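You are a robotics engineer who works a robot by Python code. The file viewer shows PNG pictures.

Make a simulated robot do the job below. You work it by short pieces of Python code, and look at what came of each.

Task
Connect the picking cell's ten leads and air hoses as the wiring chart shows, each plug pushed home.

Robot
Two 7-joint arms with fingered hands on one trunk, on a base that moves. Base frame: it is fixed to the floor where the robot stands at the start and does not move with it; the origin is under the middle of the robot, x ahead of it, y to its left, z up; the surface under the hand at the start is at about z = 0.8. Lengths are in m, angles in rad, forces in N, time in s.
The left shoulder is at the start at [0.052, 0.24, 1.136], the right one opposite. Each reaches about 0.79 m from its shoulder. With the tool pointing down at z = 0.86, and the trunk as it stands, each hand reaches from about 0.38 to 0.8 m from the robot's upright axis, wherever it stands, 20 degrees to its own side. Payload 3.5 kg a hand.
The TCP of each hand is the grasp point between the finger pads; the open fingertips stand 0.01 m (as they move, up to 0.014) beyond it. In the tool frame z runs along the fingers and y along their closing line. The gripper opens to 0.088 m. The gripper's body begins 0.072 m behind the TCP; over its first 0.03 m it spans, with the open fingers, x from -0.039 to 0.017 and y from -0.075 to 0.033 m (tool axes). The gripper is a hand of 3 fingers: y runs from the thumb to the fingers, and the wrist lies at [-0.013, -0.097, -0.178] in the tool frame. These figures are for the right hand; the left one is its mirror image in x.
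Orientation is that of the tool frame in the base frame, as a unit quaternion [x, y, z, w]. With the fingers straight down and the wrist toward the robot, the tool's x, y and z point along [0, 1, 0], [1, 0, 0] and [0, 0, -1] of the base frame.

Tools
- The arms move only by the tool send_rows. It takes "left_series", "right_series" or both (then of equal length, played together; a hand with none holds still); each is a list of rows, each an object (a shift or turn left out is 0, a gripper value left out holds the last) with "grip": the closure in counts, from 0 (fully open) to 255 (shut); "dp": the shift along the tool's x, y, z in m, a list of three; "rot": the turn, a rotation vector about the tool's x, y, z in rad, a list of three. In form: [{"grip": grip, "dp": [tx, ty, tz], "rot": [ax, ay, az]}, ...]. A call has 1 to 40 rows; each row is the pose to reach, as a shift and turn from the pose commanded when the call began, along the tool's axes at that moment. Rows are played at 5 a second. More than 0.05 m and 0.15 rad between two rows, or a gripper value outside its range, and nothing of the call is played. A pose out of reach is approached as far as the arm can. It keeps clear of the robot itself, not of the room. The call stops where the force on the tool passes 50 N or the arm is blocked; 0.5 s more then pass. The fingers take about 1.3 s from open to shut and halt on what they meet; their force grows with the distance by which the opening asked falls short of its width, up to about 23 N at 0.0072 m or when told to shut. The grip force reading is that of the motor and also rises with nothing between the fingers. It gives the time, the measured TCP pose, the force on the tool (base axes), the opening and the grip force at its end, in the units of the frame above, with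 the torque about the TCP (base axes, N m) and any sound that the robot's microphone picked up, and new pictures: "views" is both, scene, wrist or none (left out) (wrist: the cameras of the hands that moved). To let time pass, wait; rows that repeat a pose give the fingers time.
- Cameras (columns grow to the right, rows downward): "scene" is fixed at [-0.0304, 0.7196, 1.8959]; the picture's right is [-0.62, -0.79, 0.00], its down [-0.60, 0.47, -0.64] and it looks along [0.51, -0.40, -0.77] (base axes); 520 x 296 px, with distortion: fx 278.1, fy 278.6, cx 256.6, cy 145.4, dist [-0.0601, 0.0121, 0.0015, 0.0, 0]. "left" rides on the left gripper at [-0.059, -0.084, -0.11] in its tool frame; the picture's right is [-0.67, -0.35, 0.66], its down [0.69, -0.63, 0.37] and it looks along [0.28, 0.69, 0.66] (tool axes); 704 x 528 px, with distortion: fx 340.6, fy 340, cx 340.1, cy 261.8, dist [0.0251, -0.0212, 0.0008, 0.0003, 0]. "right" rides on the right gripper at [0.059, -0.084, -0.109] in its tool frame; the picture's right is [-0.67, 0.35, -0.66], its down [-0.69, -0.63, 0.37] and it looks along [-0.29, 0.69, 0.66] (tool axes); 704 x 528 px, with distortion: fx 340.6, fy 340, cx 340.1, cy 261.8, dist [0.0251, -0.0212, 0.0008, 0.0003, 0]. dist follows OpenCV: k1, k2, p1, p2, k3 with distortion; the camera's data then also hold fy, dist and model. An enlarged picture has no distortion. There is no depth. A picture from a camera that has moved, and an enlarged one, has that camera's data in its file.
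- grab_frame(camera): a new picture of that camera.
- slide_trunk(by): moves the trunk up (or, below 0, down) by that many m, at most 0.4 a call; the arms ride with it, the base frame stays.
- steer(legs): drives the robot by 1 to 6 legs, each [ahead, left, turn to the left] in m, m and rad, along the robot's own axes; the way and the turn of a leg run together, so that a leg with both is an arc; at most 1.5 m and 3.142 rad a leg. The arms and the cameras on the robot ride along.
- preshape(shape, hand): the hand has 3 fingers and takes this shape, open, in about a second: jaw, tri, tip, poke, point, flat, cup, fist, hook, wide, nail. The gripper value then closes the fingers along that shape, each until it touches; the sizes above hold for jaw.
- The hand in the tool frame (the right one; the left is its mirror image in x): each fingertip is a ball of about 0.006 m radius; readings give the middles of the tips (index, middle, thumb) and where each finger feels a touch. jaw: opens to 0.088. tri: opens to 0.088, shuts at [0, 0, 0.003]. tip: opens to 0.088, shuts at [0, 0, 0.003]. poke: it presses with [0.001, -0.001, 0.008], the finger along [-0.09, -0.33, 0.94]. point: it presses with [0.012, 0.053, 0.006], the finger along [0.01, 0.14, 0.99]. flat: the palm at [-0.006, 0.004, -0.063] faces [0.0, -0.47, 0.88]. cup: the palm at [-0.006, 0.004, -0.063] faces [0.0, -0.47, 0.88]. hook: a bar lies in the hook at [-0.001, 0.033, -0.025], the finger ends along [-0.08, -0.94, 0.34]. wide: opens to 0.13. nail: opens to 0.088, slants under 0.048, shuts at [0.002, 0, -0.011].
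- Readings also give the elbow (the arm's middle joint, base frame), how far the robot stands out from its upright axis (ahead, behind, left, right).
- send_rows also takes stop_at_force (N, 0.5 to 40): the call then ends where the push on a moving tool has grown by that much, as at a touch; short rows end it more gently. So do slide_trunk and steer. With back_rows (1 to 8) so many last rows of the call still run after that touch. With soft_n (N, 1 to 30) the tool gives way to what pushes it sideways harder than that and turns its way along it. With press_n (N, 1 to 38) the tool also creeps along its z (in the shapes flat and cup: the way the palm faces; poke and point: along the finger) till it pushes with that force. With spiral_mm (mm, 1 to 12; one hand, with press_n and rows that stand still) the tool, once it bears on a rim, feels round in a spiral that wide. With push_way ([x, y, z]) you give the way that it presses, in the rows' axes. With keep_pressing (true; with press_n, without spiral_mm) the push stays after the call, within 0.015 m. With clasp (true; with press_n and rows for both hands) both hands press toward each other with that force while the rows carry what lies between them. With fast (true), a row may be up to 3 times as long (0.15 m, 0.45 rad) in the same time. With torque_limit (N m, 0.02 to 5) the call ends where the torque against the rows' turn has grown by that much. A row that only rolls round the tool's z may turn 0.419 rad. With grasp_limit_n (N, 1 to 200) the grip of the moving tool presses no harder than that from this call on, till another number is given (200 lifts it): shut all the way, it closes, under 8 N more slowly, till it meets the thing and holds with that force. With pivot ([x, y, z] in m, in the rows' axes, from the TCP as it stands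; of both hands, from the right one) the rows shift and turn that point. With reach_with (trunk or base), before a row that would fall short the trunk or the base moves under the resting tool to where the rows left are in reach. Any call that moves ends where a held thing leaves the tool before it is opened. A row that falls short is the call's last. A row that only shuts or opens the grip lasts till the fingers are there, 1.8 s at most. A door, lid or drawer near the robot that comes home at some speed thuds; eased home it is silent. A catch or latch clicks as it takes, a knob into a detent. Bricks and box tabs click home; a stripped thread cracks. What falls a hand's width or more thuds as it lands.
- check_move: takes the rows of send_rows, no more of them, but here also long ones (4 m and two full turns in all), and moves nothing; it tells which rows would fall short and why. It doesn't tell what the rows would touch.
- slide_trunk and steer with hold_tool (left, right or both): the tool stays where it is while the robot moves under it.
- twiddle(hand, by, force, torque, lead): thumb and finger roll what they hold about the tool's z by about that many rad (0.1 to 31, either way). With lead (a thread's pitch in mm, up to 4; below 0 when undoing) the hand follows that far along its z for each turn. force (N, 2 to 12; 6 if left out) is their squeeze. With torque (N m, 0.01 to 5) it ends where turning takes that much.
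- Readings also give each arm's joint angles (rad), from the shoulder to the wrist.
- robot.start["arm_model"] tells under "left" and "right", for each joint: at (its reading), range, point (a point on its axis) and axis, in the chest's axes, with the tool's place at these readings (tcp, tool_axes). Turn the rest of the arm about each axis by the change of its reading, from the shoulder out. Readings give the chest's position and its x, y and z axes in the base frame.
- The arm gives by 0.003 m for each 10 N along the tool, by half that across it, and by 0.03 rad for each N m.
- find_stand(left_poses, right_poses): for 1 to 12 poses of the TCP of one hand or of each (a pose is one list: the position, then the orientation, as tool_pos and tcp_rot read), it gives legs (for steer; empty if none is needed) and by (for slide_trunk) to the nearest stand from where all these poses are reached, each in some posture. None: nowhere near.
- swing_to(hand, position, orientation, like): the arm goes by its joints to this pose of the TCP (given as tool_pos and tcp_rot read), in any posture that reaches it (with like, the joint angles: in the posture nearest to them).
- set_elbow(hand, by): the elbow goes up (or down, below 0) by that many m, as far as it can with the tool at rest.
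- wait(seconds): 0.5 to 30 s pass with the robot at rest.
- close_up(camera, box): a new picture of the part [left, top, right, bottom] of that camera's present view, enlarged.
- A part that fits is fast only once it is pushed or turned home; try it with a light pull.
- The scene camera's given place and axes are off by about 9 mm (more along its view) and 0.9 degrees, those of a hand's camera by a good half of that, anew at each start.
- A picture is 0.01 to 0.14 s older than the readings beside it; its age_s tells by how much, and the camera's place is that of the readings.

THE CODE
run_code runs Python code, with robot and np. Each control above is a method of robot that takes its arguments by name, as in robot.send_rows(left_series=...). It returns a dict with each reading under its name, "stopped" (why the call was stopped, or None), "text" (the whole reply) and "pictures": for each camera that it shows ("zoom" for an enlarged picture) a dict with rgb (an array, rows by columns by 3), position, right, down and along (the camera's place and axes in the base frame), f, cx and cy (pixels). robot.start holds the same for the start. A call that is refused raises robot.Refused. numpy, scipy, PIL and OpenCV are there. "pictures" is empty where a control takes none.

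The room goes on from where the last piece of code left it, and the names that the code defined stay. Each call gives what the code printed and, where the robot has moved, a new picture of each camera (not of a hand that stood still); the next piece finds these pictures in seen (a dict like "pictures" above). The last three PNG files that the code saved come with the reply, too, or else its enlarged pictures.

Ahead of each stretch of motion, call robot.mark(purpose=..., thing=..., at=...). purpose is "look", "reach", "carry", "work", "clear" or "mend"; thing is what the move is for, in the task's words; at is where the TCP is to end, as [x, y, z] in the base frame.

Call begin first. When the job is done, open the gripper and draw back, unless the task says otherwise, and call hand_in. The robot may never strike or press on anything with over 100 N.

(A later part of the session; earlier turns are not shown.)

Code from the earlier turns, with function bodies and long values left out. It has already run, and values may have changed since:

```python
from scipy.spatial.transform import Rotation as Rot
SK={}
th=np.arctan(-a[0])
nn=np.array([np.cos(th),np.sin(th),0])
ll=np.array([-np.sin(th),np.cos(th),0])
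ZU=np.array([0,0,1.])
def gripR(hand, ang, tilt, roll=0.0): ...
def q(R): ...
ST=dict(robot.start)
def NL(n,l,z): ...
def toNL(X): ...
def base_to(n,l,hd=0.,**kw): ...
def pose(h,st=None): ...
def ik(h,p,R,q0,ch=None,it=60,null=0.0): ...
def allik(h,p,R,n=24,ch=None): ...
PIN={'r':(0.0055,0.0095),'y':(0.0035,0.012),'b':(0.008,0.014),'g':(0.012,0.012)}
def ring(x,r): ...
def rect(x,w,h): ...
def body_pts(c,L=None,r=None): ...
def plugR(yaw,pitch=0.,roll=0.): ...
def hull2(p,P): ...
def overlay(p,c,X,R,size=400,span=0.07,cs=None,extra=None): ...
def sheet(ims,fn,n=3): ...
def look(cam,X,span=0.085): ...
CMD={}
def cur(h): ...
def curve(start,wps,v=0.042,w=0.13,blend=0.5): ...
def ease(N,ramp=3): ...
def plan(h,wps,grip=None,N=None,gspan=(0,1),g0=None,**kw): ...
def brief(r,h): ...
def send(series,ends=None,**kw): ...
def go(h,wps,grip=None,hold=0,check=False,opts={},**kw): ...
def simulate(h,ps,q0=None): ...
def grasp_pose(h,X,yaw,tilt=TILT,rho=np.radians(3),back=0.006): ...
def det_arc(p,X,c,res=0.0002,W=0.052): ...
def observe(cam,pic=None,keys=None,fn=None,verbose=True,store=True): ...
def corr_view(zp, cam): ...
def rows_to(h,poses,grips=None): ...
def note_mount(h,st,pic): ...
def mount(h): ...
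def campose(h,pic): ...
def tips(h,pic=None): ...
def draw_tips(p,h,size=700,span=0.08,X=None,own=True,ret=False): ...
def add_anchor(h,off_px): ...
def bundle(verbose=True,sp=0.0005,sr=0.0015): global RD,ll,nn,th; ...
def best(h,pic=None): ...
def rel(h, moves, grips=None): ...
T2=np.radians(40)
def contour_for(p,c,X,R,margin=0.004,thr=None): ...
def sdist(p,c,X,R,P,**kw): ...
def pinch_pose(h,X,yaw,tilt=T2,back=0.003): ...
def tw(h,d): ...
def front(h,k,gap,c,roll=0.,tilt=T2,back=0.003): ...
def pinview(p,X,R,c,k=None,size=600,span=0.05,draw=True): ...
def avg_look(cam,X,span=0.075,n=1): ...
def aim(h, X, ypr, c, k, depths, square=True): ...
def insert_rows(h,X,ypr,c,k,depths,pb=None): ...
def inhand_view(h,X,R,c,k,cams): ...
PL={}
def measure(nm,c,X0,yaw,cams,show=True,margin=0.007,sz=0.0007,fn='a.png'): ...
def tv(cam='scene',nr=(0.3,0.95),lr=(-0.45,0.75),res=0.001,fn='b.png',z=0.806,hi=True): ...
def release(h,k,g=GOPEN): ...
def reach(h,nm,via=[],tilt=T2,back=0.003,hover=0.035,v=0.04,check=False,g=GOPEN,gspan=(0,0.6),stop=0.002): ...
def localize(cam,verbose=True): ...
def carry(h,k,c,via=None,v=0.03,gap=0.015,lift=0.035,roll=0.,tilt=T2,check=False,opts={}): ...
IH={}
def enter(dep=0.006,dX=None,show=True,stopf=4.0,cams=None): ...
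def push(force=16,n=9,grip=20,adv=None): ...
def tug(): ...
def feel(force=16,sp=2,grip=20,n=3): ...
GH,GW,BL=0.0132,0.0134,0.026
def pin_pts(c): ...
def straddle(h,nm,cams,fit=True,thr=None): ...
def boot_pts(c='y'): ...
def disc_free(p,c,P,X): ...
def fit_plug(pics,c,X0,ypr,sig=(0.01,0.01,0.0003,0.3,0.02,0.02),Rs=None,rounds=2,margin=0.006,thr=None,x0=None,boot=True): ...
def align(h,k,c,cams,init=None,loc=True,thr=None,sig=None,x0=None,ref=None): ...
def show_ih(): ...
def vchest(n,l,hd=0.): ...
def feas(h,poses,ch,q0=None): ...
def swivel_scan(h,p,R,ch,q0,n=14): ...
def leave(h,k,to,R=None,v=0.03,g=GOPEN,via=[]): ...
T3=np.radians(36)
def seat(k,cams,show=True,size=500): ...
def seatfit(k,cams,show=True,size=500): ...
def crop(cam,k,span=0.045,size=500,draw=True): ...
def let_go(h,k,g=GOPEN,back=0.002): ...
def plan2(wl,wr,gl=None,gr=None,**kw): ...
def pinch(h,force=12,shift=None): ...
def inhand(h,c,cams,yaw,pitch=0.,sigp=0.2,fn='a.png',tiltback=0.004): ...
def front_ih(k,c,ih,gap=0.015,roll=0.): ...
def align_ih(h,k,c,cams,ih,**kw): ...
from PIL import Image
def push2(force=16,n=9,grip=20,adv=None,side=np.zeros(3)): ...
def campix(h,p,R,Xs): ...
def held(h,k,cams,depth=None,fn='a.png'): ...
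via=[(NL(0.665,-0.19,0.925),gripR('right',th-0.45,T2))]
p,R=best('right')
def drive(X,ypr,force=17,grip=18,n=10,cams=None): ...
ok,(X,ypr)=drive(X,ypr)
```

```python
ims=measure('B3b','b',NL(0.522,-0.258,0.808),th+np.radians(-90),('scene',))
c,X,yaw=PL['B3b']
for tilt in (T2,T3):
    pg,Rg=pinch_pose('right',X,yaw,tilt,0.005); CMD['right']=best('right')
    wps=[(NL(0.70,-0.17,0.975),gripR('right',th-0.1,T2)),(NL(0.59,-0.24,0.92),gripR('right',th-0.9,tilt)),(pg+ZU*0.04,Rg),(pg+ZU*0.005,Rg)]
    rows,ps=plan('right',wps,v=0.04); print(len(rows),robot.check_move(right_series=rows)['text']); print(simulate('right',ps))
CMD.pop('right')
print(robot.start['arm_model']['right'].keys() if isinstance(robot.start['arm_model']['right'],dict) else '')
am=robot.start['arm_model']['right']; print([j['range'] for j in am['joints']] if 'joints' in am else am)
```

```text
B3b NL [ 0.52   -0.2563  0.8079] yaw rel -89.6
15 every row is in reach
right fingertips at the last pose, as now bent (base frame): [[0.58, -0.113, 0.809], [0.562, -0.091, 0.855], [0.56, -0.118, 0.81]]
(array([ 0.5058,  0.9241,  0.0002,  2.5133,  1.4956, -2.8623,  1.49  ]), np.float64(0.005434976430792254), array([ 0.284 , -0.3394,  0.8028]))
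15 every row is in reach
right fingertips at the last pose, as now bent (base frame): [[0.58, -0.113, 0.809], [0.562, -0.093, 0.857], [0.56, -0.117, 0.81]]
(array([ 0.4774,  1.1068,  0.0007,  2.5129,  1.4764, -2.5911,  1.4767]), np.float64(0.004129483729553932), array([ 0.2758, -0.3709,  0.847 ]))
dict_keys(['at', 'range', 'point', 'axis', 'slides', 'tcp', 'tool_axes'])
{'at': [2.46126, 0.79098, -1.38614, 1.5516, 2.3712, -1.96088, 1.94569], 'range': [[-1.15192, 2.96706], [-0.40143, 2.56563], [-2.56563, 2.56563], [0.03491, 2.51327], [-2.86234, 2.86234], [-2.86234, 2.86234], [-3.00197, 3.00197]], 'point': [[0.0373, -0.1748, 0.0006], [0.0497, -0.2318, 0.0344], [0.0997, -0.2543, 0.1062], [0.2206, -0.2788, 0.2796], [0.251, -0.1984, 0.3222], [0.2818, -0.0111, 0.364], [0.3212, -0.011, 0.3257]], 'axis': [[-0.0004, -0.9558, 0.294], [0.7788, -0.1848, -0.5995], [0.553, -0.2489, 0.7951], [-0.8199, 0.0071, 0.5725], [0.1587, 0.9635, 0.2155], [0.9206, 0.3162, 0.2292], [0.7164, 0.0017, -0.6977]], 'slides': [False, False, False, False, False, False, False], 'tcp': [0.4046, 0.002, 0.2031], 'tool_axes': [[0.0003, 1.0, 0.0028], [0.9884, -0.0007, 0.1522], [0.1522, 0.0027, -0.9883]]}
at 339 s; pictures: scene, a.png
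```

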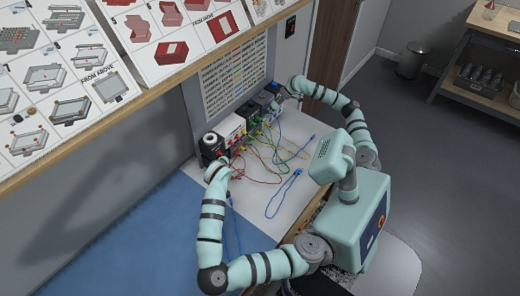

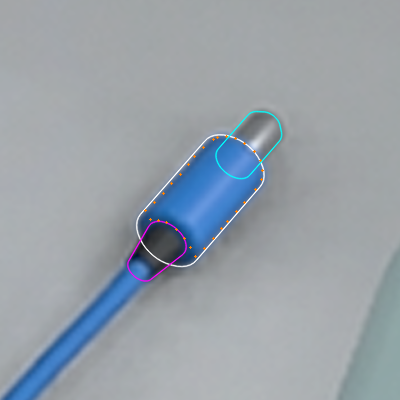

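```python
ims=measure('B1a','b',NL(0.652,0.352,0.808),th+np.radians(-28),('scene','left'),show=False)
ims+=measure('B1b','b',NL(0.61,0.297,0.808),th+np.radians(-38),('scene','left'),show=False)
sheet(ims,'a.png',4)
from scipy.spatial.transform import Slerp
def path(keys,n=8):
    out=[]
    for (p0,R0),(p1,R1) in zip(keys,keys[1:]):
        s=Slerp([0,1],Rot.from_matrix([R0,R1]))
        out+=[(p0+(p1-p0)*u,s(u).as_matrix()) for u in np.linspace(0,1,n+1)[1:]]
    return out
def sim2(h,keys,q,ch):
    zmin=9; emax=0; qq=np.array(q); q4=0
    for p,R in path(keys):
        qq,e,el=ik(h,p,R,qq,ch); zmin=min(zmin,el[2]); emax=max(emax,e); q4=max(q4,qq[3])
    return qq,'q %s elbow %s zmin %.2f emax %.4f q4max %.2f'%(np.round(qq,2).tolist(),np.round(toNL(el),2).tolist(),zmin,emax,q4)
def pp(nm,h='right',dz=0.,tilt=T2): 
    c,X,yaw=PL[nm]; p,R=pinch_pose(h,X,yaw,tilt,0.005); return p+ZU*dz,R
def fr(k,h='right',gap=-0.012): return front(h,k,gap,'b',0,np.radians(35))
x,y,hd_=ST['robot x, y, heading']; print(toNL(np.array([x,y,0])))
for b in [(0.028,0.10),(0.01,0.09),(0.02,0.07),(0.0,0.06)]:
    ch=vchest(*b); q=ST['right_joint angles']; p0,R0=pose('right'); p0=p0+NL(b[0],b[1],0)-np.array([x,y,0])
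    print(b)
    q,t=sim2('right',[(p0,R0),(NL(0.59,-0.24,0.93),gripR('right',th-0.9,T2)),pp('B3b',dz=0.04),pp('B3b')],q,ch); print('  B3b ',t)
    q,t=sim2('right',[pp('B3b'),pp('B3b',dz=0.04),(NL(0.62,-0.28,0.875),gripR('right',th-0.6,T2)),fr('B_PULL')],q,ch); print('  PULL',t)
    q,t=sim2('right',[fr('B_PULL'),(NL(0.62,-0.27,0.96),gripR('right',th-0.4,T2)),(NL(0.5,-0.1,0.95),gripR('right',th-1.1,T2)),pp('B2a',dz=0.04),pp('B2a')],q,ch); print('  B2a ',t)
    q,t=sim2('right',[pp('B2a'),pp('B2a',dz=0.05),(NL(0.52,-0.17,0.93),gripR('right',th-0.9,T2)),(NL(0.65,-0.215,0.88),gripR('right',th-0.1,T2)),fr('B_FEED')],q,ch); print('  FEED',t)
    q,t=sim2('right',[fr('B_FEED'),(NL(0.62,-0.21,1.0),gripR('right',th-0.1,T2)),(NL(0.6,0.15,1.0),gripR('right',th-0.5,T2)),pp('B1b',dz=0.04),pp('B1b')],q,ch); print('  B1b ',t)
```

```text
B1a NL [0.6518 0.3512 0.808 ] yaw rel -12.5
B1b NL [0.6068 0.2965 0.8079] yaw rel -37.8
[0.0785 0.1271 0.    ]
(0.028, 0.1)
  B3b  q [1.32, 1.52, -1.09, 2.4, 1.38, -2.16, 1.74] elbow [0.3, -0.4, 1.01] zmin 1.01 emax 0.0001 q4max 2.42
  PULL q [1.4, 1.25, -0.86, 0.98, 2.54, -1.32, -1.53] elbow [0.36, -0.36, 0.98] zmin 0.98 emax 0.0001 q4max 2.42
  B2a  q [2.25, 0.58, -1.82, 2.16, 2.25, -2.38, 2.76] elbow [0.45, -0.13, 1.11] zmin 0.99 emax 0.0002 q4max 2.51
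  FEED q [1.43, 0.23, 0.92, 1.24, 1.27, -2.5, -1.05] elbow [0.44, -0.14, 0.87] zmin 0.78 emax 0.0045 q4max 2.51
  B1b  q [1.6, -0.14, -0.9, 1.19, 0.68, -1.81, 0.75] elbow [0.4, 0.01, 0.89] zmin 0.85 emax 0.0002 q4max 2.03
(0.01, 0.09)
  B3b  q [1.39, 1.46, -1.14, 2.34, 1.39, -2.17, 1.73] elbow [0.3, -0.4, 1.0] zmin 1.00 emax 0.0001 q4max 2.35
  PULL q [1.46, 1.17, -0.87, 0.87, 2.51, -1.35, -1.53] elbow [0.36, -0.35, 0.98] zmin 0.98 emax 0.0002 q4max 2.35
  B2a  q [2.25, 0.57, -1.83, 2.08, 2.21, -2.34, 2.67] elbow [0.43, -0.14, 1.1] zmin 0.98 emax 0.0002 q4max 2.44
  FEED q [1.48, 1.16, -0.95, 1.14, 2.34, -1.13, -1.34] elbow [0.37, -0.35, 0.98] zmin 0.98 emax 0.0002 q4max 2.49
  B1b  q [2.06, -0.0, -1.52, 1.06, 1.2, -1.43, 1.02] elbow [0.41, 0.01, 1.01] zmin 0.99 emax 0.0001 q4max 1.99
(0.02, 0.07)
  B3b  q [1.46, 1.41, -1.21, 2.38, 1.48, -2.28, 1.87] elbow [0.33, -0.41, 1.0] zmin 1.00 emax 0.0001 q4max 2.39
  PULL q [1.42, 1.22, -0.88, 1.03, 2.48, -1.26, -1.47] elbow [0.36, -0.38, 0.98] zmin 0.98 emax 0.0001 q4max 2.39
  B2a  q [2.3, 0.49, -1.84, 2.05, 2.24, -2.29, 2.68] elbow [0.44, -0.13, 1.11] zmin 0.99 emax 0.0002 q4max 2.45
  FEED q [1.41, 1.14, -0.84, 1.24, 2.22, -1.13, -1.23] elbow [0.37, -0.37, 0.96] zmin 0.96 emax 0.0002 q4max 2.51
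  B1b  q [2.05, -0.08, -1.47, 0.98, 1.18, -1.45, 0.99] elbow [0.4, 0.01, 1.0] zmin 0.97 emax 0.0001 q4max 2.01
(0.0, 0.06)
  B3b  q [1.51, 1.35, -1.25, 2.3, 1.48, -2.27, 1.84] elbow [0.32, -0.41, 1.0] zmin 1.00 emax 0.0001 q4max 2.31
  PULL q [1.48, 1.13, -0.89, 0.9, 2.46, -1.3, -1.49] elbow [0.36, -0.37, 0.97] zmin 0.97 emax 0.0001 q4max 2.31
  B2a  q [2.29, 0.47, -1.85, 1.96, 2.2, -2.26, 2.59] elbow [0.42, -0.14, 1.11] zmin 0.98 emax 0.0001 q4max 2.37
  FEED q [1.54, 1.11, -1.02, 1.13, 2.32, -1.08, -1.31] elbow [0.37, -0.36, 0.98] zmin 0.98 emax 0.0002 q4max 2.44
  B1b  q [2.11, -0.16, -1.56, 0.78, 1.25, -1.3, 0.88] elbow [0.37, 0.02, 1.0] zmin 0.99 emax 0.0001 q4max 1.93
at 339 s; pictures: a.png
```

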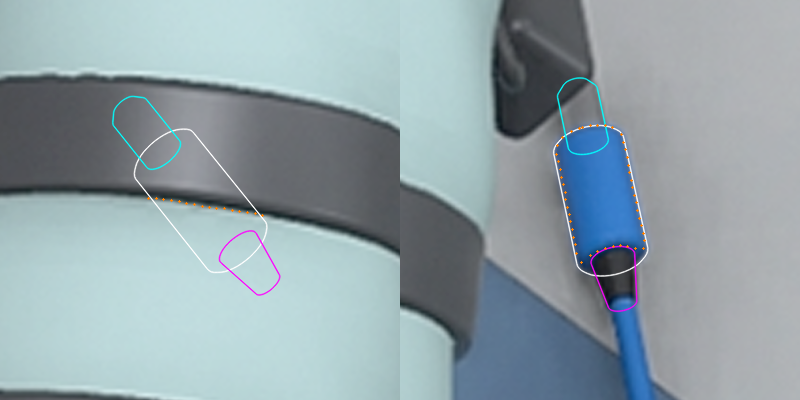

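```python
PL['B1a']=('b',NL(0.652,0.352,0.808),th+np.radians(-28))
let_go('right','Y_OPEN')
robot.mark(purpose='reach',thing='blue air hose plug',at=[float(v) for v in pp('B3b')[0]])
r=base_to(0.01,0.08); print(r['stopped'])
x,y,hd_=ST['robot x, y, heading']; print(toNL(np.array([x,y,0])),np.degrees(hd_-th),toNL(pose('right')[0]),toNL(pose('left')[0]))
ims=measure('B3b','b',NL(0.52,-0.2563,0.808),th+np.radians(-90),('scene',),show=False)
localize('left'); localize('right'); ims+=seatfit('Y_OPEN',('left','right','scene'),show=False,size=400); sheet(ims,'a.png',4)
reach('right','B3b',via=[(NL(0.59,-0.24,0.93),gripR('right',th-0.9,T2))],back=0.005,stop=0.005,hover=0.04,g=191,check=True)
```

```text
right t 340.7 stop None NL [ 0.7272 -0.1534  0.9621] F [ 0.4  0.4 -0.1] w 0.0204 gf 0.0 elbow [ 0.38 -0.35  1.02] q [ 1.48  1.4  -0.7   1.5   2.4  -1.37 -0.97]
   > right joints allow a turn about the tool's z of: [0.873, -3.316]
None
[0.008  0.0794 0.    ] -0.29562271017022834 [ 0.6612 -0.2004  0.9609] [0.5939 0.2636 1.031 ]
B3b NL [ 0.52   -0.2564  0.808 ] yaw rel -89.2
localize left ['RL_IN', 'PS_MAIN', 'PS_AUX', 'D_OUT', 'D_POW', 'D_TRIG', 'V_POW', 'V_STR', 'V_COL', 'V_DEP', 'V_GRIP', 'C_DEP', 'C_COL', 'B_COIL', 'B_FEED', 'B_PUSH', 'B_PULL', 'Y_OPEN', 'Y_CLOSE', 'R_OUT'] [-1.  -1.2 -1.3  1.6 -0.1  2.9] cost 11.3
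localize right ['RL_IN', 'PS_MAIN', 'PS_AUX', 'D_OUT', 'D_POW', 'V_POW', 'V_STR', 'V_COL', 'V_DEP', 'V_GRIP', 'B_COIL', 'B_FEED', 'B_PUSH', 'B_PULL', 'Y_CLOSE'] [-0.8 -1.7 -2.2 -0.3  1.1 -1.2] cost 12.1
Y_OPEN shoulder - socket [0.1 0.3 0.2] ypr [ 1.3  0.9 -0. ]
15 every row is in reach
right fingertips at the last pose, as now bent (base frame): [[0.581, -0.115, 0.811], [0.555, -0.099, 0.849], [0.547, -0.124, 0.812]]
(array([ 1.4287,  1.4367, -1.1531,  2.3548,  1.4442, -2.2235,  1.7729]), np.float64(0.00014313615235794), array([ 0.3091, -0.4088,  1.0029]))
at 342 s; pictures: scene, right, left, a.png
```

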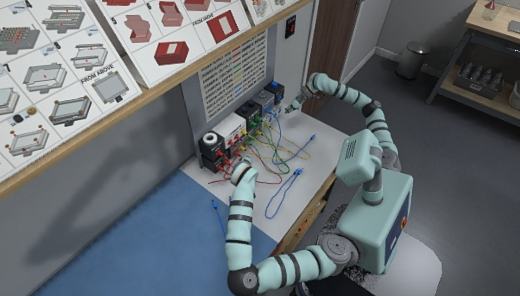

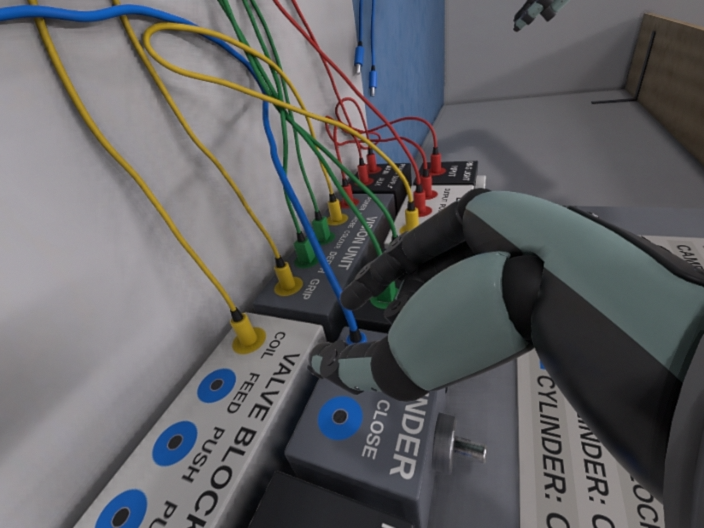

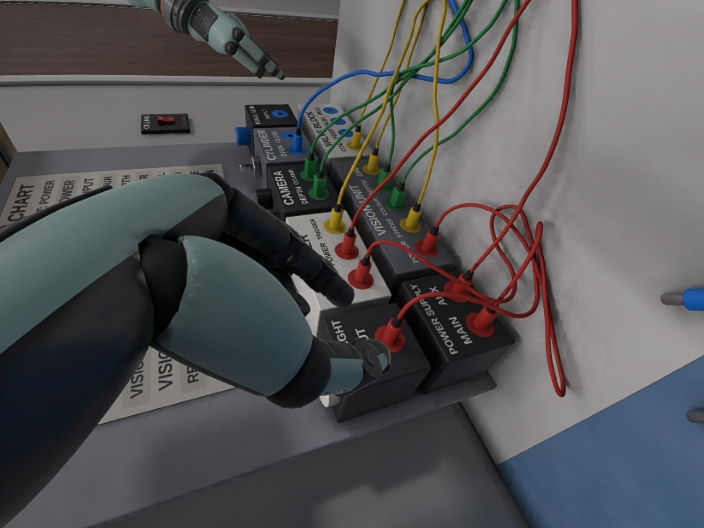

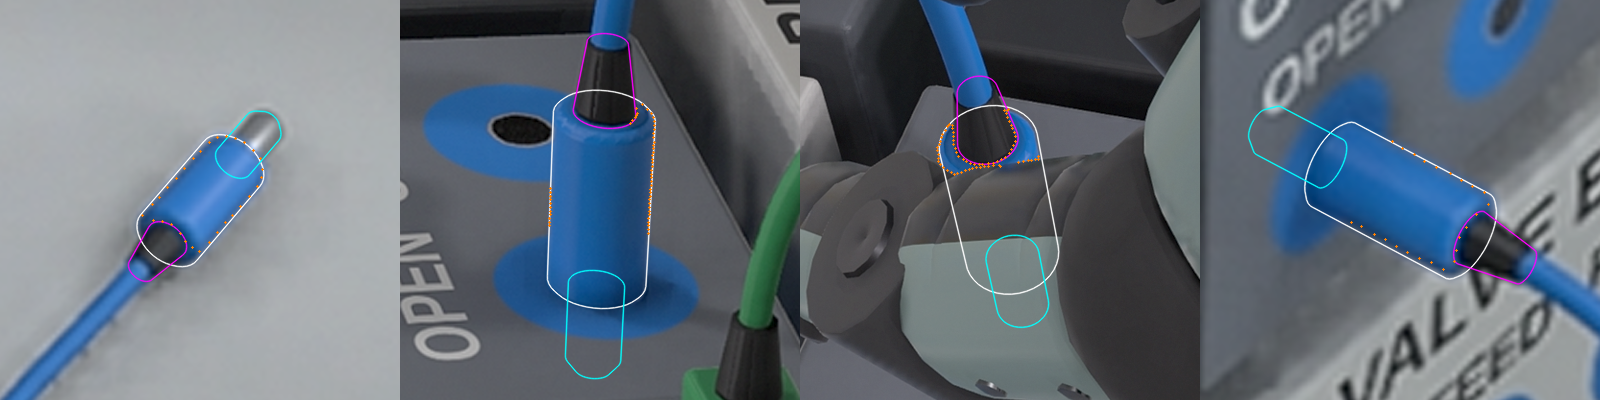

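```python
r=reach('right','B3b',via=[(NL(0.59,-0.24,0.93),gripR('right',th-0.9,T2))],back=0.005,stop=0.005,hover=0.04,g=191)
sh=straddle('right','B3b',('right',)); print(toNL(sh)*1000)
```

```text
right t 345.9 stop None NL [ 0.5176 -0.2517  0.8148] F [-0.1  0.8  0.5] w 0.0203 gf 0.1 elbow [ 0.31 -0.41  1.  ] q [ 1.39  1.44 -1.1   2.37  1.45 -2.23  1.77]
   > right joints allow a turn about the tool's z of: [0.349, -2.618]
   err [-2.4 -0.2  0.3] [ 1.2  2.  -2. ]
refit [ 0.5211 -0.2572  0.8075] -89.9
tips vs plug [[-3.6, 14.5, 2.4], [-3.3, -20.9, 5.1]] hand yaw -89.5
[ 3.2338 -2.4274  0.    ]
at 346 s; pictures: scene, right, a.png
```

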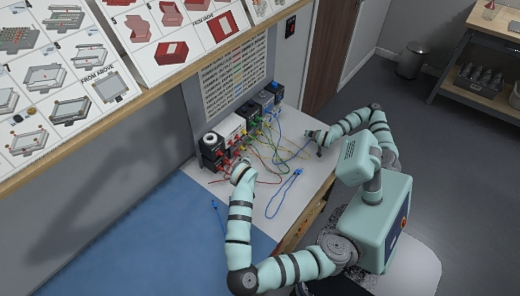

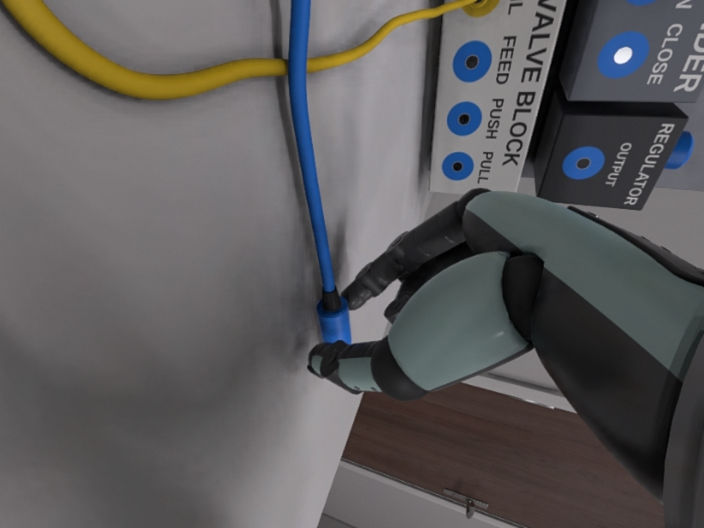

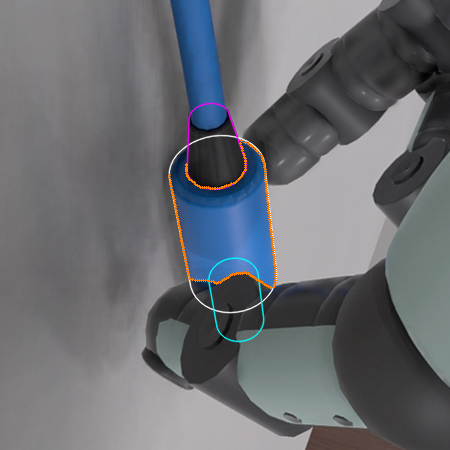

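```python
robot.mark(purpose='reach',thing='blue air hose plug',at=[float(v) for v in NL(0.5205,-0.252,0.81)])
r=pinch('right',shift=nn*0.0029-ll*0.0003)
via=[(NL(0.62,-0.275,0.875),gripR('right',th-0.6,T2)),(NL(0.68,-0.285,0.85),gripR('right',th-0.08,T2))]
carry('right','B_PULL','b',via=via,gap=0.018,check=True)
X=PL['B3b'][1]
sheet([overlay(corr_view(look(cm,X,0.08),cm),'b',X,plugR(PL['B3b'][2]),450,0.07) for cm in ('right',)],'a.png')
```

```text
right t 348.6 stop None NL [ 0.5195 -0.2525  0.8087] F [0.8 0.3 1.4] w 0.0157 gf 11.9 elbow [ 0.3  -0.41  1.  ] q [ 1.37  1.44 -1.11  2.35  1.42 -2.22  1.76]
   > left_mean force: [-0.02, 0.15, 0.03]
   > right_mean force: [0.21, 0.08, 1.95]
   > right_touch: [[0.0009, 0.0065, 0.0035], -, [0.0008, -0.0084, 0.0034]]
   > right joints allow a turn about the tool's z of: [0.349, -2.618]
tips [[0.0012, 0.0094, 0.0019], [-0.0072, -0.0018, -0.0496], [0.0002, -0.0103, 0.0018]]
15 rows; every row is in reach
right fingertips at the last pose, as now bent (base frame): [[0.755, -0.091, 0.836], [0.732, -0.109, 0.88], [0.761, -0.111, 0.837]]
(array([ 1.2982,  1.344 , -0.8378,  1.2273,  2.4822, -1.0953, -1.5659]), np.float64(4.954364931424118e-06), array([ 0.3177, -0.4015,  0.977 ]))
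at 349 s; pictures: scene, right, a.png
```

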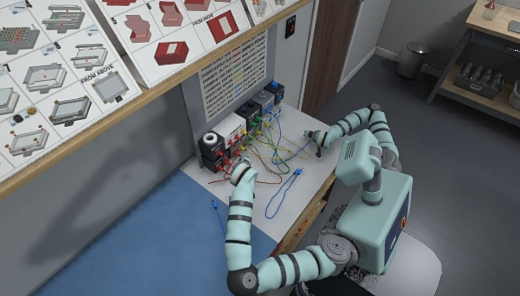

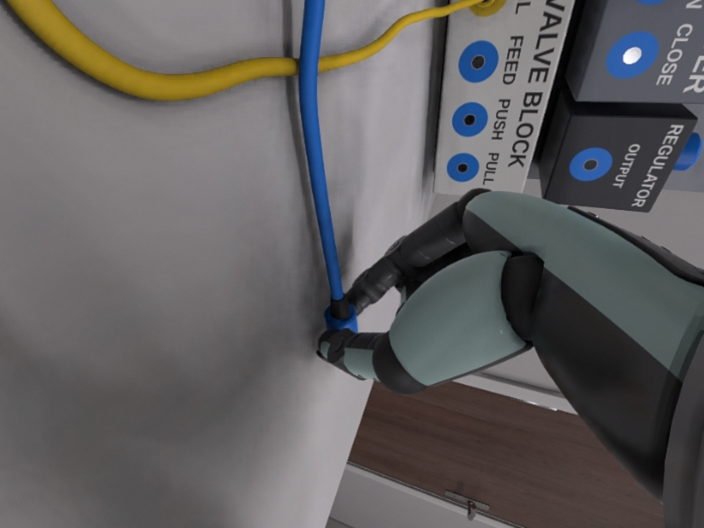

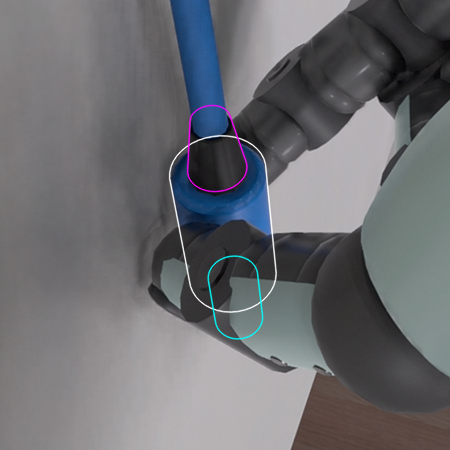

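```python
r=carry('right','B_PULL','b',via=via,gap=0.018)
tv(lr=(-0.42,0.55),nr=(0.33,0.95))
p,R=best('right')
align('right','B_PULL','b',('right','scene','left'),init=(p+nn*0.006-ZU*0.001,(th,0,0)),sig=(0.003,0.002,0.002,0.06,0.15,0.01))
```

```text
right t 352.3 stop None NL [ 0.7094 -0.2821  0.8381] F [ 0.1 -0.  -0.6] w 0.0121 gf 5.6 elbow [ 0.31 -0.4   0.97] q [ 1.26  1.33 -0.77  1.24  2.44 -1.12 -1.53]
   > right_touch: [[0.0009, 0.0056, 0.0034], -, [-0.0001, -0.0068, 0.0031]]
   > right joints allow a turn about the tool's z of: [0.873, -3.142]
   err [ 0.7  1.6 -0.2] [-1.8 -1.3 -2.3]
localize right ['RL_IN', 'PS_MAIN', 'PS_AUX', 'D_OUT', 'D_POW', 'D_TRIG', 'V_POW', 'V_STR', 'V_COL', 'V_DEP', 'V_GRIP', 'C_DEP', 'B_PULL', 'R_OUT'] [-0.2  1.  -0.3  1.  -0.3  0.3] cost 3.6
localize left ['RL_IN', 'PS_MAIN', 'PS_AUX', 'D_OUT', 'D_POW', 'D_TRIG', 'V_POW', 'V_STR', 'V_COL', 'V_DEP', 'V_GRIP', 'C_DEP', 'C_COL', 'B_COIL', 'B_FEED', 'B_PUSH', 'B_PULL', 'Y_OPEN', 'Y_CLOSE', 'R_OUT'] [-1.2  1.5  0.3  0.5 -0.3 -0.4] cost 9.0
in hand: centre-TCP [ 5.7 -0.8 -2.3] ypr [-2.   5.5  0. ] tip-socket [-14.6   0.1  -0.1]
at 352 s; pictures: scene, right, b.png, a.png
```

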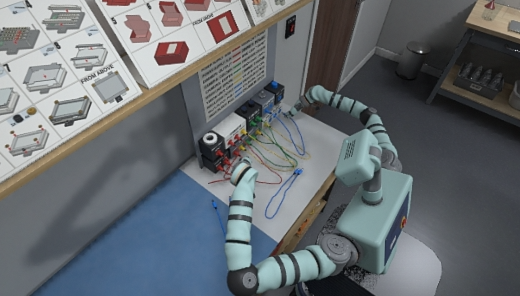

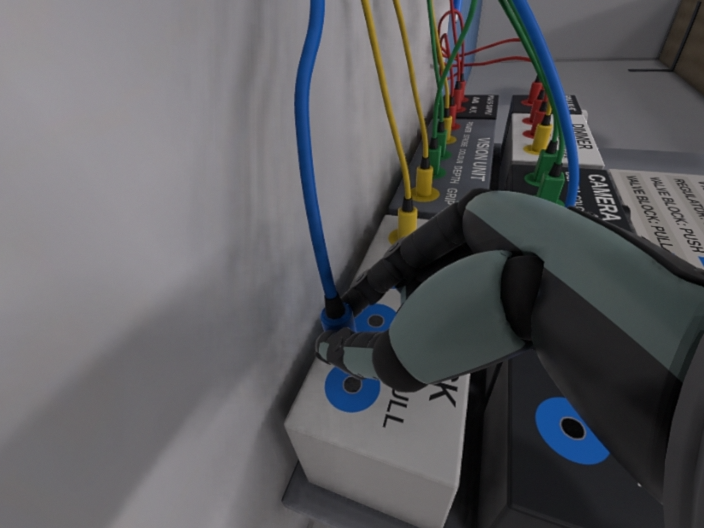

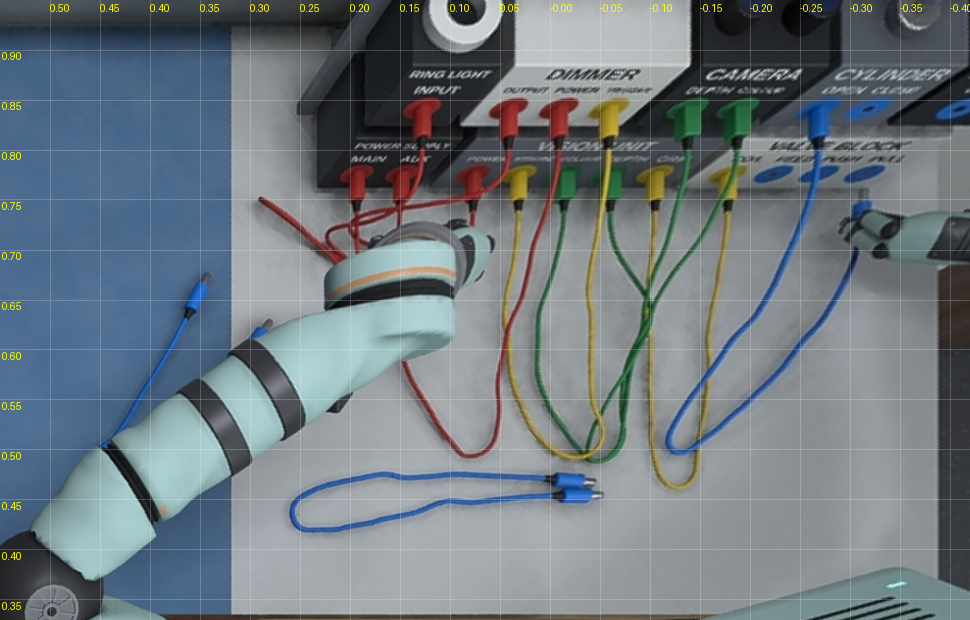

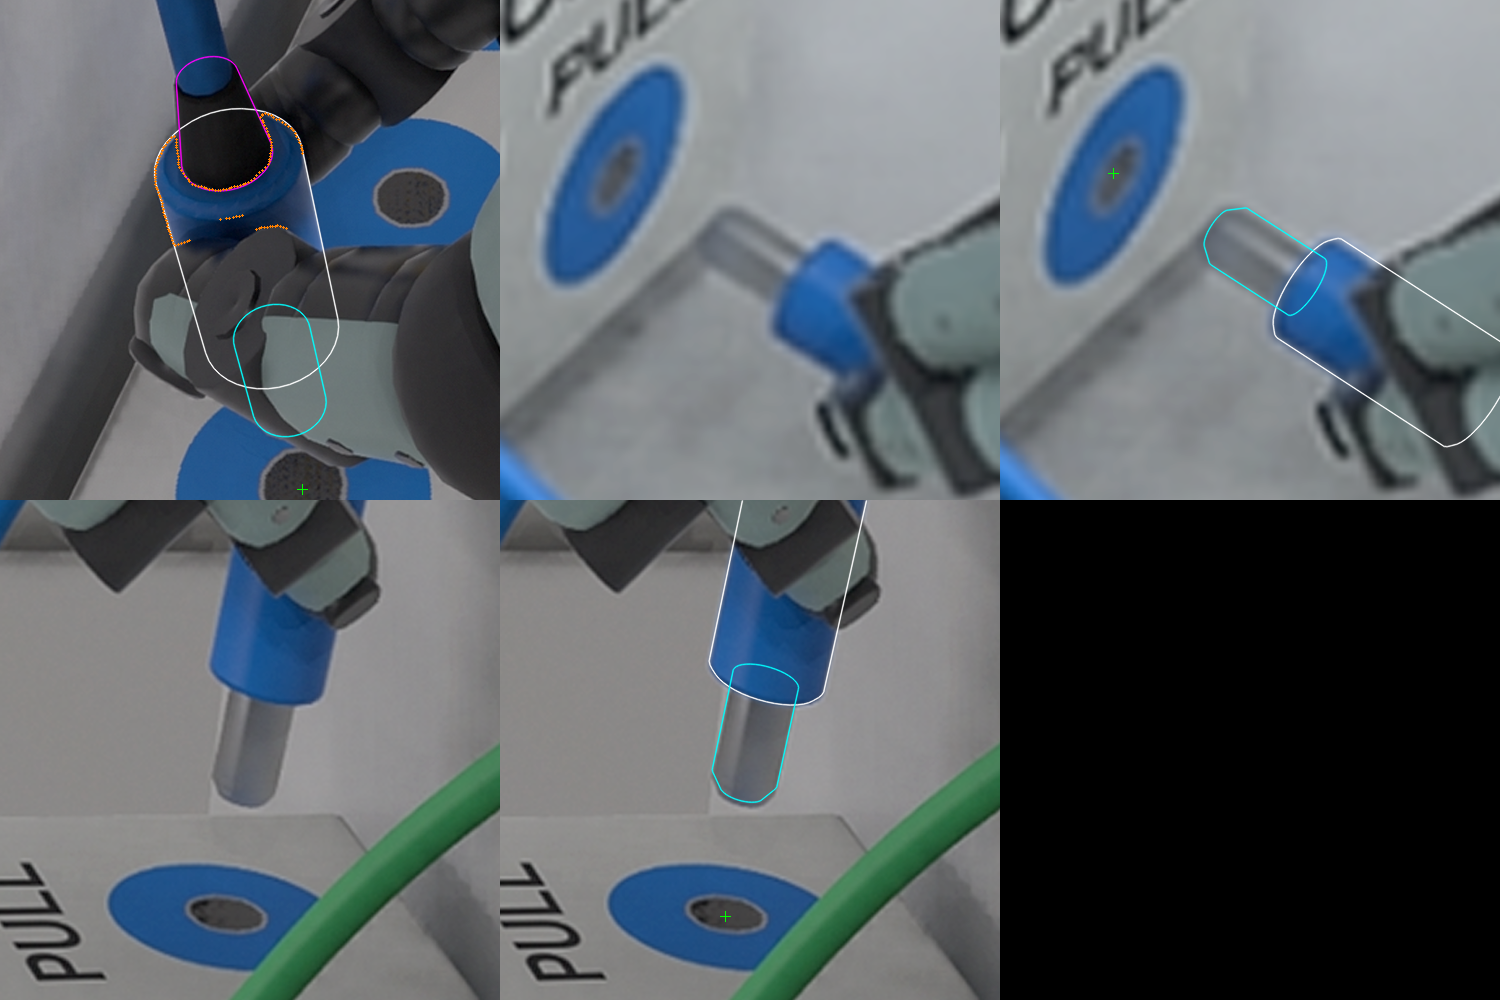

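```python
r=enter(dep=0.008,show=False)
X,ypr=held('right','B_PULL',('right','scene','left'))
```

```text
right t 355.2 stop stopped in row 10 (right hand): the force on the tool changed by as much as was asked; the commanded pose now lies on the row's line, as far along as the tool got NL [ 0.7303 -0.2834  0.8419] F [-2.1  1.2  0. ] w 0.0111 gf 11.5 elbow [ 0.35 -0.37  0.98] q [ 1.42  1.2  -0.81  0.96  2.5  -1.37 -1.49]
   > right_touch: [[0.0005, 0.0073, 0.0031], -, [0.0009, -0.0069, 0.002]]
   > right joints allow a turn about the tool's z of: [1.047, -2.793]
   > stopped in row 10 (right hand): the force on the tool changed by as much as was asked; the commanded pose now lies on the row's line, as far along as the tool got
tip now [ 5.9 -0.7  1.5] tips [0.0017, 0.0103, 0.0028] [0.0011, -0.0116, 0.0017]
B_PULL shoulder - socket [-9.2  0.4  0.3] tip [4.8 0.1 0.1] ypr [-1.5 -0.8 -0. ]
at 355 s; pictures: scene, right, a.png
```

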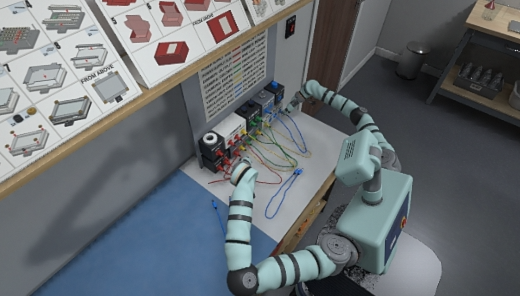

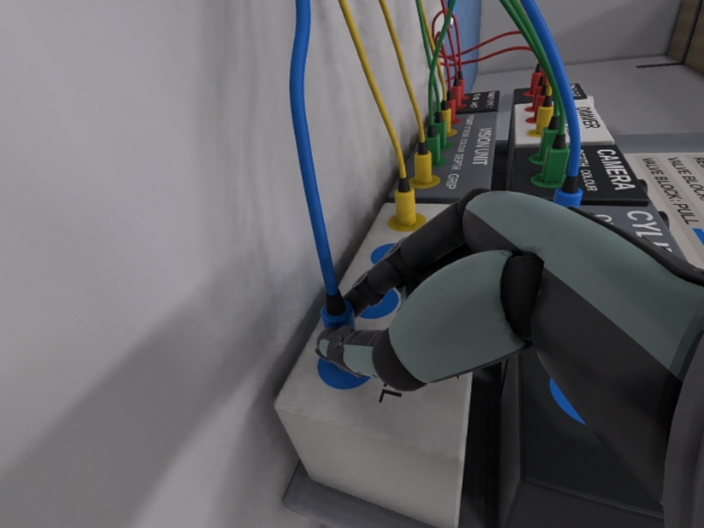

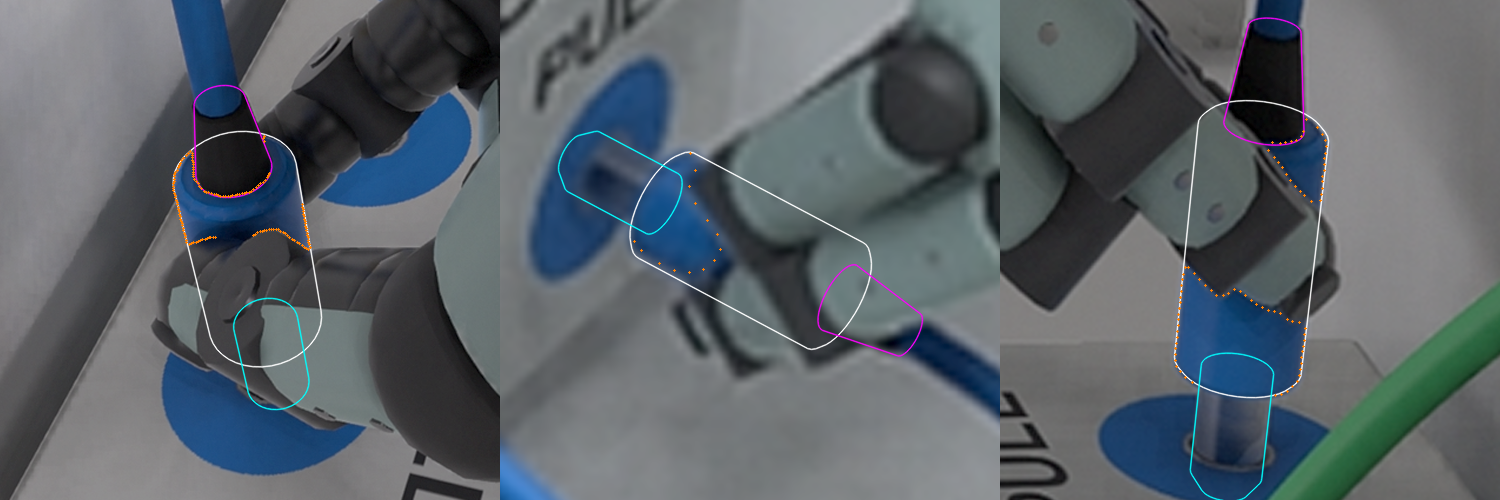

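```python
ok,(X,ypr)=drive(X,ypr)
tv(lr=(-0.14,0.12),nr=(0.40,0.58),res=0.00025)
```

```text
side [-0.  -1.7 -1. ]
right t 357.4 stop None NL [ 0.7414 -0.2854  0.8423] F [-12.2   1.2   0. ] w 0.0101 gf 17.7 elbow [ 0.36 -0.35  0.97] q [ 1.47  1.14 -0.82  0.84  2.5  -1.43 -1.52]
   > left_mean force: [0.07, -0.09, -0.1]
   > right_mean force: [-10.13, -1.62, 0.6]
   > right_touch: [[0.0023, 0.0079, 0.0025], -, [0.0024, -0.0058, 0.0015]]
   > right joints allow a turn about the tool's z of: [1.047, -0.524]
   > heard: snap
TCP to face 15.9 tips [0.0019, 0.0098, 0.0029] [0.0018, -0.0101, 0.0019]
snap
B_PULL shoulder - socket [-0.  -0.3  0. ] tip [14.  -0.1  0.1] ypr [ 0.7  0.4 -0. ]
at 357 s; pictures: scene, right, a.png, b.png
```

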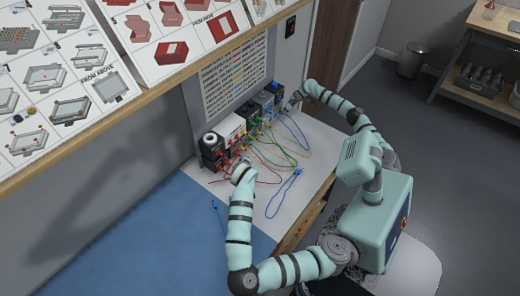

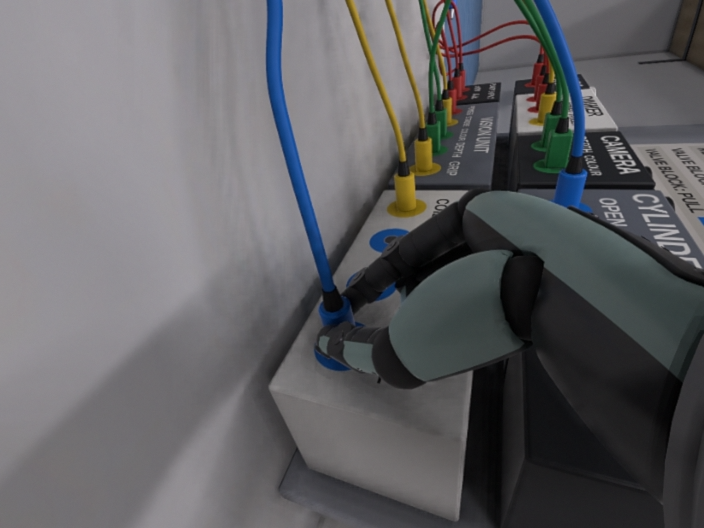

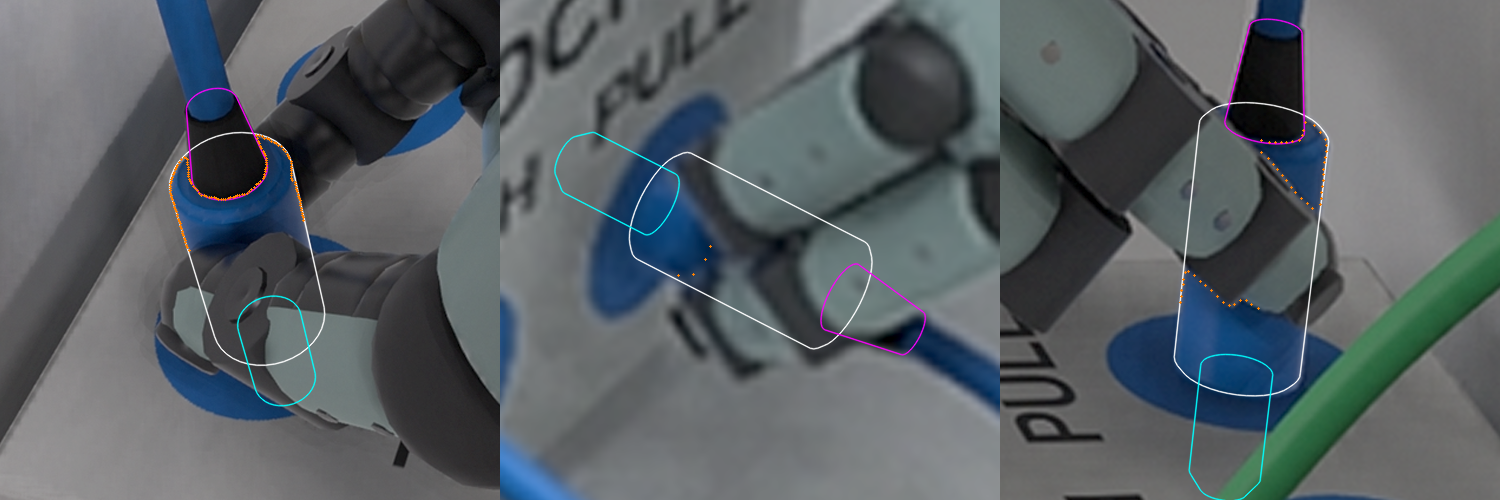

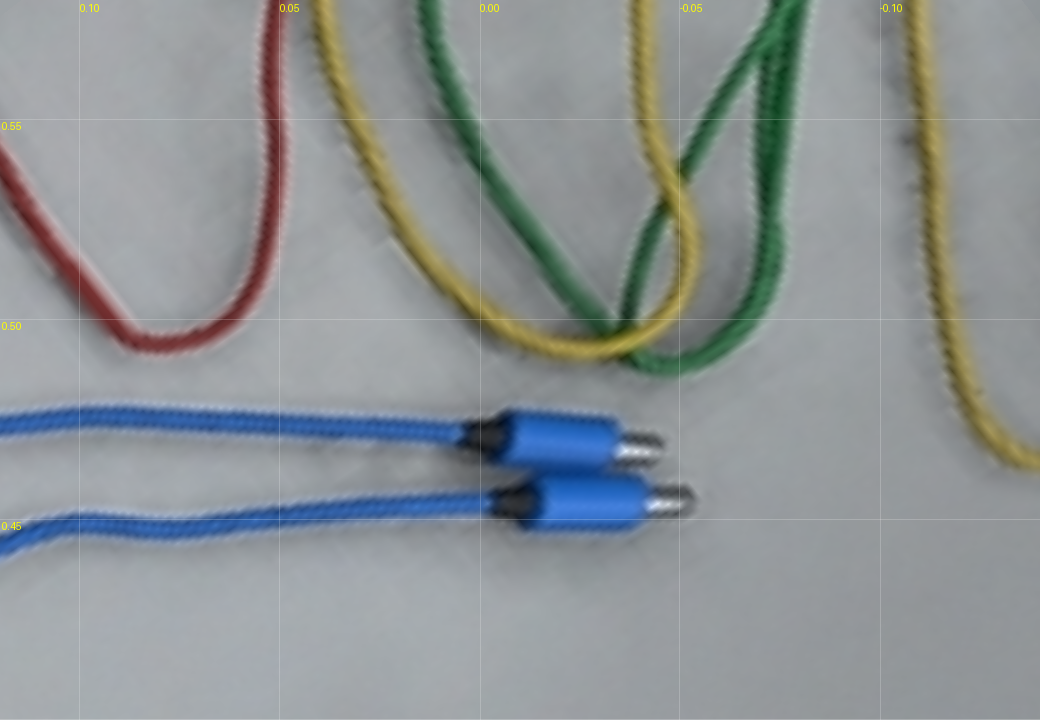

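```python
ims=measure('B2a','b',NL(0.4682,-0.0165,0.808),th+np.radians(-94),('scene',),show=False,margin=0.003)
ims+=measure('B2b','b',NL(0.4535,-0.0237,0.808),th+np.radians(-89),('scene',),show=False,margin=0.003)
p=look('left',NL(0.48,0.02,0.81),0.2); print(p is None)
sheet(ims,'a.png')
Rg=gripR('right',th+np.radians(-93),T2); P0=NL(0.4795,0.054,0.815)
wps=[(NL(0.64,-0.27,0.96),gripR('right',th-0.25,T2)),(NL(0.56,-0.09,0.96),gripR('right',th-0.95,T2)),(P0+ZU*0.05,Rg),(P0,Rg)]
CMD['right']=best('right'); rows,ps=plan('right',wps,v=0.04); print(len(rows),robot.check_move(right_series=rows)['text'])
qq=np.array(ST['right_joint angles'])
for p_,R_ in ps:
    qq,e,el=ik('right',p_,R_,qq); print(np.round(toNL(p_),2),np.round(qq,2),np.round(toNL(el),2),round(e,4))
CMD.pop('right')
```

```text
B2a NL [ 0.468  -0.0164  0.808 ] yaw rel -96.1
B2b NL [ 0.4537 -0.024   0.808 ] yaw rel -89.8
True
17 every row is in reach
right fingertips at the last pose, as now bent (base frame): [[0.466, 0.172, 0.809], [0.449, 0.196, 0.855], [0.446, 0.169, 0.81]]
[ 0.73 -0.28  0.85] [ 1.44  1.19 -0.82  0.94  2.48 -1.37 -1.47] [ 0.36 -0.37  0.98] 0.0
[ 0.72 -0.28  0.87] [ 1.4   1.3  -0.81  1.13  2.44 -1.26 -1.38] [ 0.33 -0.39  0.99] 0.0001
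[ 0.69 -0.28  0.9 ] [ 1.38  1.44 -0.81  1.37  2.37 -1.13 -1.23] [ 0.3  -0.41  1.01] 0.0001
[ 0.66 -0.27  0.93] [ 1.38  1.57 -0.82  1.58  2.27 -1.01 -1.06] [ 0.27 -0.42  1.03] 0.0001
[ 0.64 -0.25  0.95] [ 1.42  1.66 -0.85  1.77  2.1  -0.92 -0.81] [ 0.25 -0.43  1.05] 0.0002
[ 0.62 -0.22  0.96] [ 1.52  1.69 -0.9   1.95  1.82 -0.95 -0.36] [ 0.25 -0.43  1.06] 0.0
[ 0.6  -0.19  0.96] [ 1.61  1.63 -0.93  2.09  1.6  -1.12  0.11] [ 0.27 -0.42  1.06] 0.0
[ 0.59 -0.15  0.96] [ 1.71  1.51 -0.98  2.19  1.51 -1.41  0.53] [ 0.3  -0.4   1.06] 0.0
[ 0.57 -0.12  0.95] [ 1.82  1.36 -1.06  2.25  1.53 -1.72  0.92] [ 0.34 -0.37  1.06] 0.0
[ 0.56 -0.08  0.95] [ 1.94  1.2  -1.18  2.26  1.64 -2.01  1.31] [ 0.37 -0.33  1.07] 0.0
[ 0.54 -0.05  0.93] [ 2.07  1.03 -1.33  2.23  1.8  -2.23  1.7 ] [ 0.4  -0.29  1.09] 0.0
[ 0.52 -0.02  0.91] [ 2.2   0.86 -1.49  2.17  1.97 -2.35  2.03] [ 0.41 -0.23  1.11] 0.0
[0.5  0.01 0.89] [ 2.3   0.68 -1.62  2.07  2.12 -2.37  2.28] [ 0.42 -0.17  1.13] 0.0002
[0.49 0.04 0.87] [ 2.38  0.51 -1.71  1.94  2.26 -2.34  2.44] [ 0.41 -0.12  1.14] 0.0001
[0.48 0.05 0.85] [ 2.37  0.4  -1.76  1.86  2.29 -2.32  2.52] [ 0.42 -0.09  1.13] 0.0
[0.48 0.05 0.82] [ 2.32  0.38 -1.78  1.86  2.25 -2.3   2.54] [ 0.42 -0.08  1.11] 0.0
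[0.48 0.05 0.82] [ 2.3   0.36 -1.79  1.85  2.23 -2.3   2.55] [ 0.42 -0.08  1.1 ] 0.0001
at 357 s; pictures: scene, a.png
```

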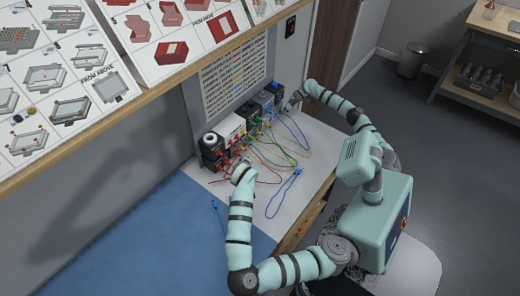

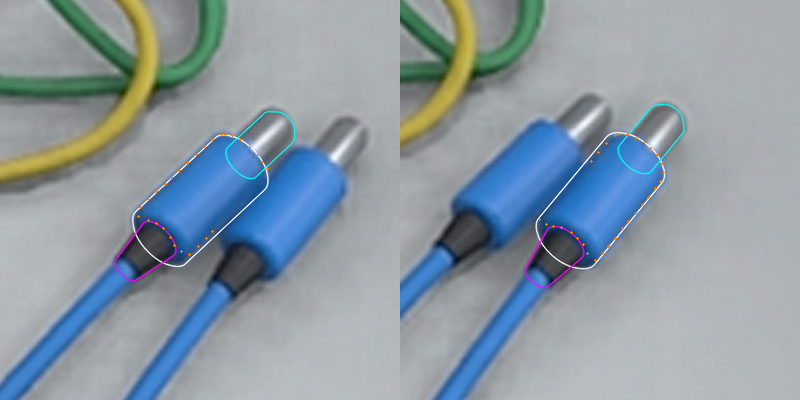

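```python
let_go('right','B_PULL')
robot.mark(purpose='reach',thing='blue air hose plug',at=[float(v) for v in pp('B2a')[0]])
CMD['right']=best('right'); r=go('right',wps,grip=191,v=0.04)
p,R=best('right'); print('tips',[np.round(toNL(p+R@np.array(t)),4) for t in ST['right_fingertips']])
pic=look('right',p-ZU*0.008,0.1)
ims=[np.array(Image.fromarray(pic['rgb']).resize((800,600)))]
sheet(ims,'a.png')
localize('left'); sheet(seatfit('B_PULL',('left','scene'),show=False,size=400),'c.png')
```

```text
right t 359.5 stop None NL [ 0.7284 -0.2862  0.8615] F [-0.  -0.4  0.2] w 0.0227 gf 0.0 elbow [ 0.35 -0.37  0.98] q [ 1.44  1.22 -0.8   0.97  2.5  -1.41 -1.45]
   > right joints allow a turn about the tool's z of: [1.047, -2.793]
right t 363.6 stop None NL [0.4778 0.0527 0.8177] F [ 0.3 -0.3  0.2] w 0.0227 gf 0.0 elbow [ 0.42 -0.08  1.12] q [ 2.34  0.37 -1.82  1.88  2.22 -2.24  2.53]
   > right joints allow a turn about the tool's z of: [0.175, -2.269]
   err [-1.7 -1.3  2.7] [-1.2 -0.7  1.5]
tips [array([0.4961, 0.0507, 0.8146]), array([0.4769, 0.0727, 0.8521]), array([0.4596, 0.0531, 0.8148])]
localize left ['RL_IN', 'PS_MAIN', 'PS_AUX', 'D_OUT', 'D_POW', 'D_TRIG', 'V_POW', 'V_STR', 'V_COL', 'V_DEP', 'V_GRIP', 'C_DEP', 'C_COL', 'B_COIL', 'B_FEED', 'B_PUSH', 'B_PULL', 'Y_OPEN', 'Y_CLOSE', 'R_OUT'] [-1.1 -0.2  0.1  1.9 -1.1 -1.2] cost 7.5
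B_PULL shoulder - socket [0.3 0.2 0.2] ypr [ 2.5  1.2 -0. ]
at 364 s; pictures: scene, right, a.png, c.png
```

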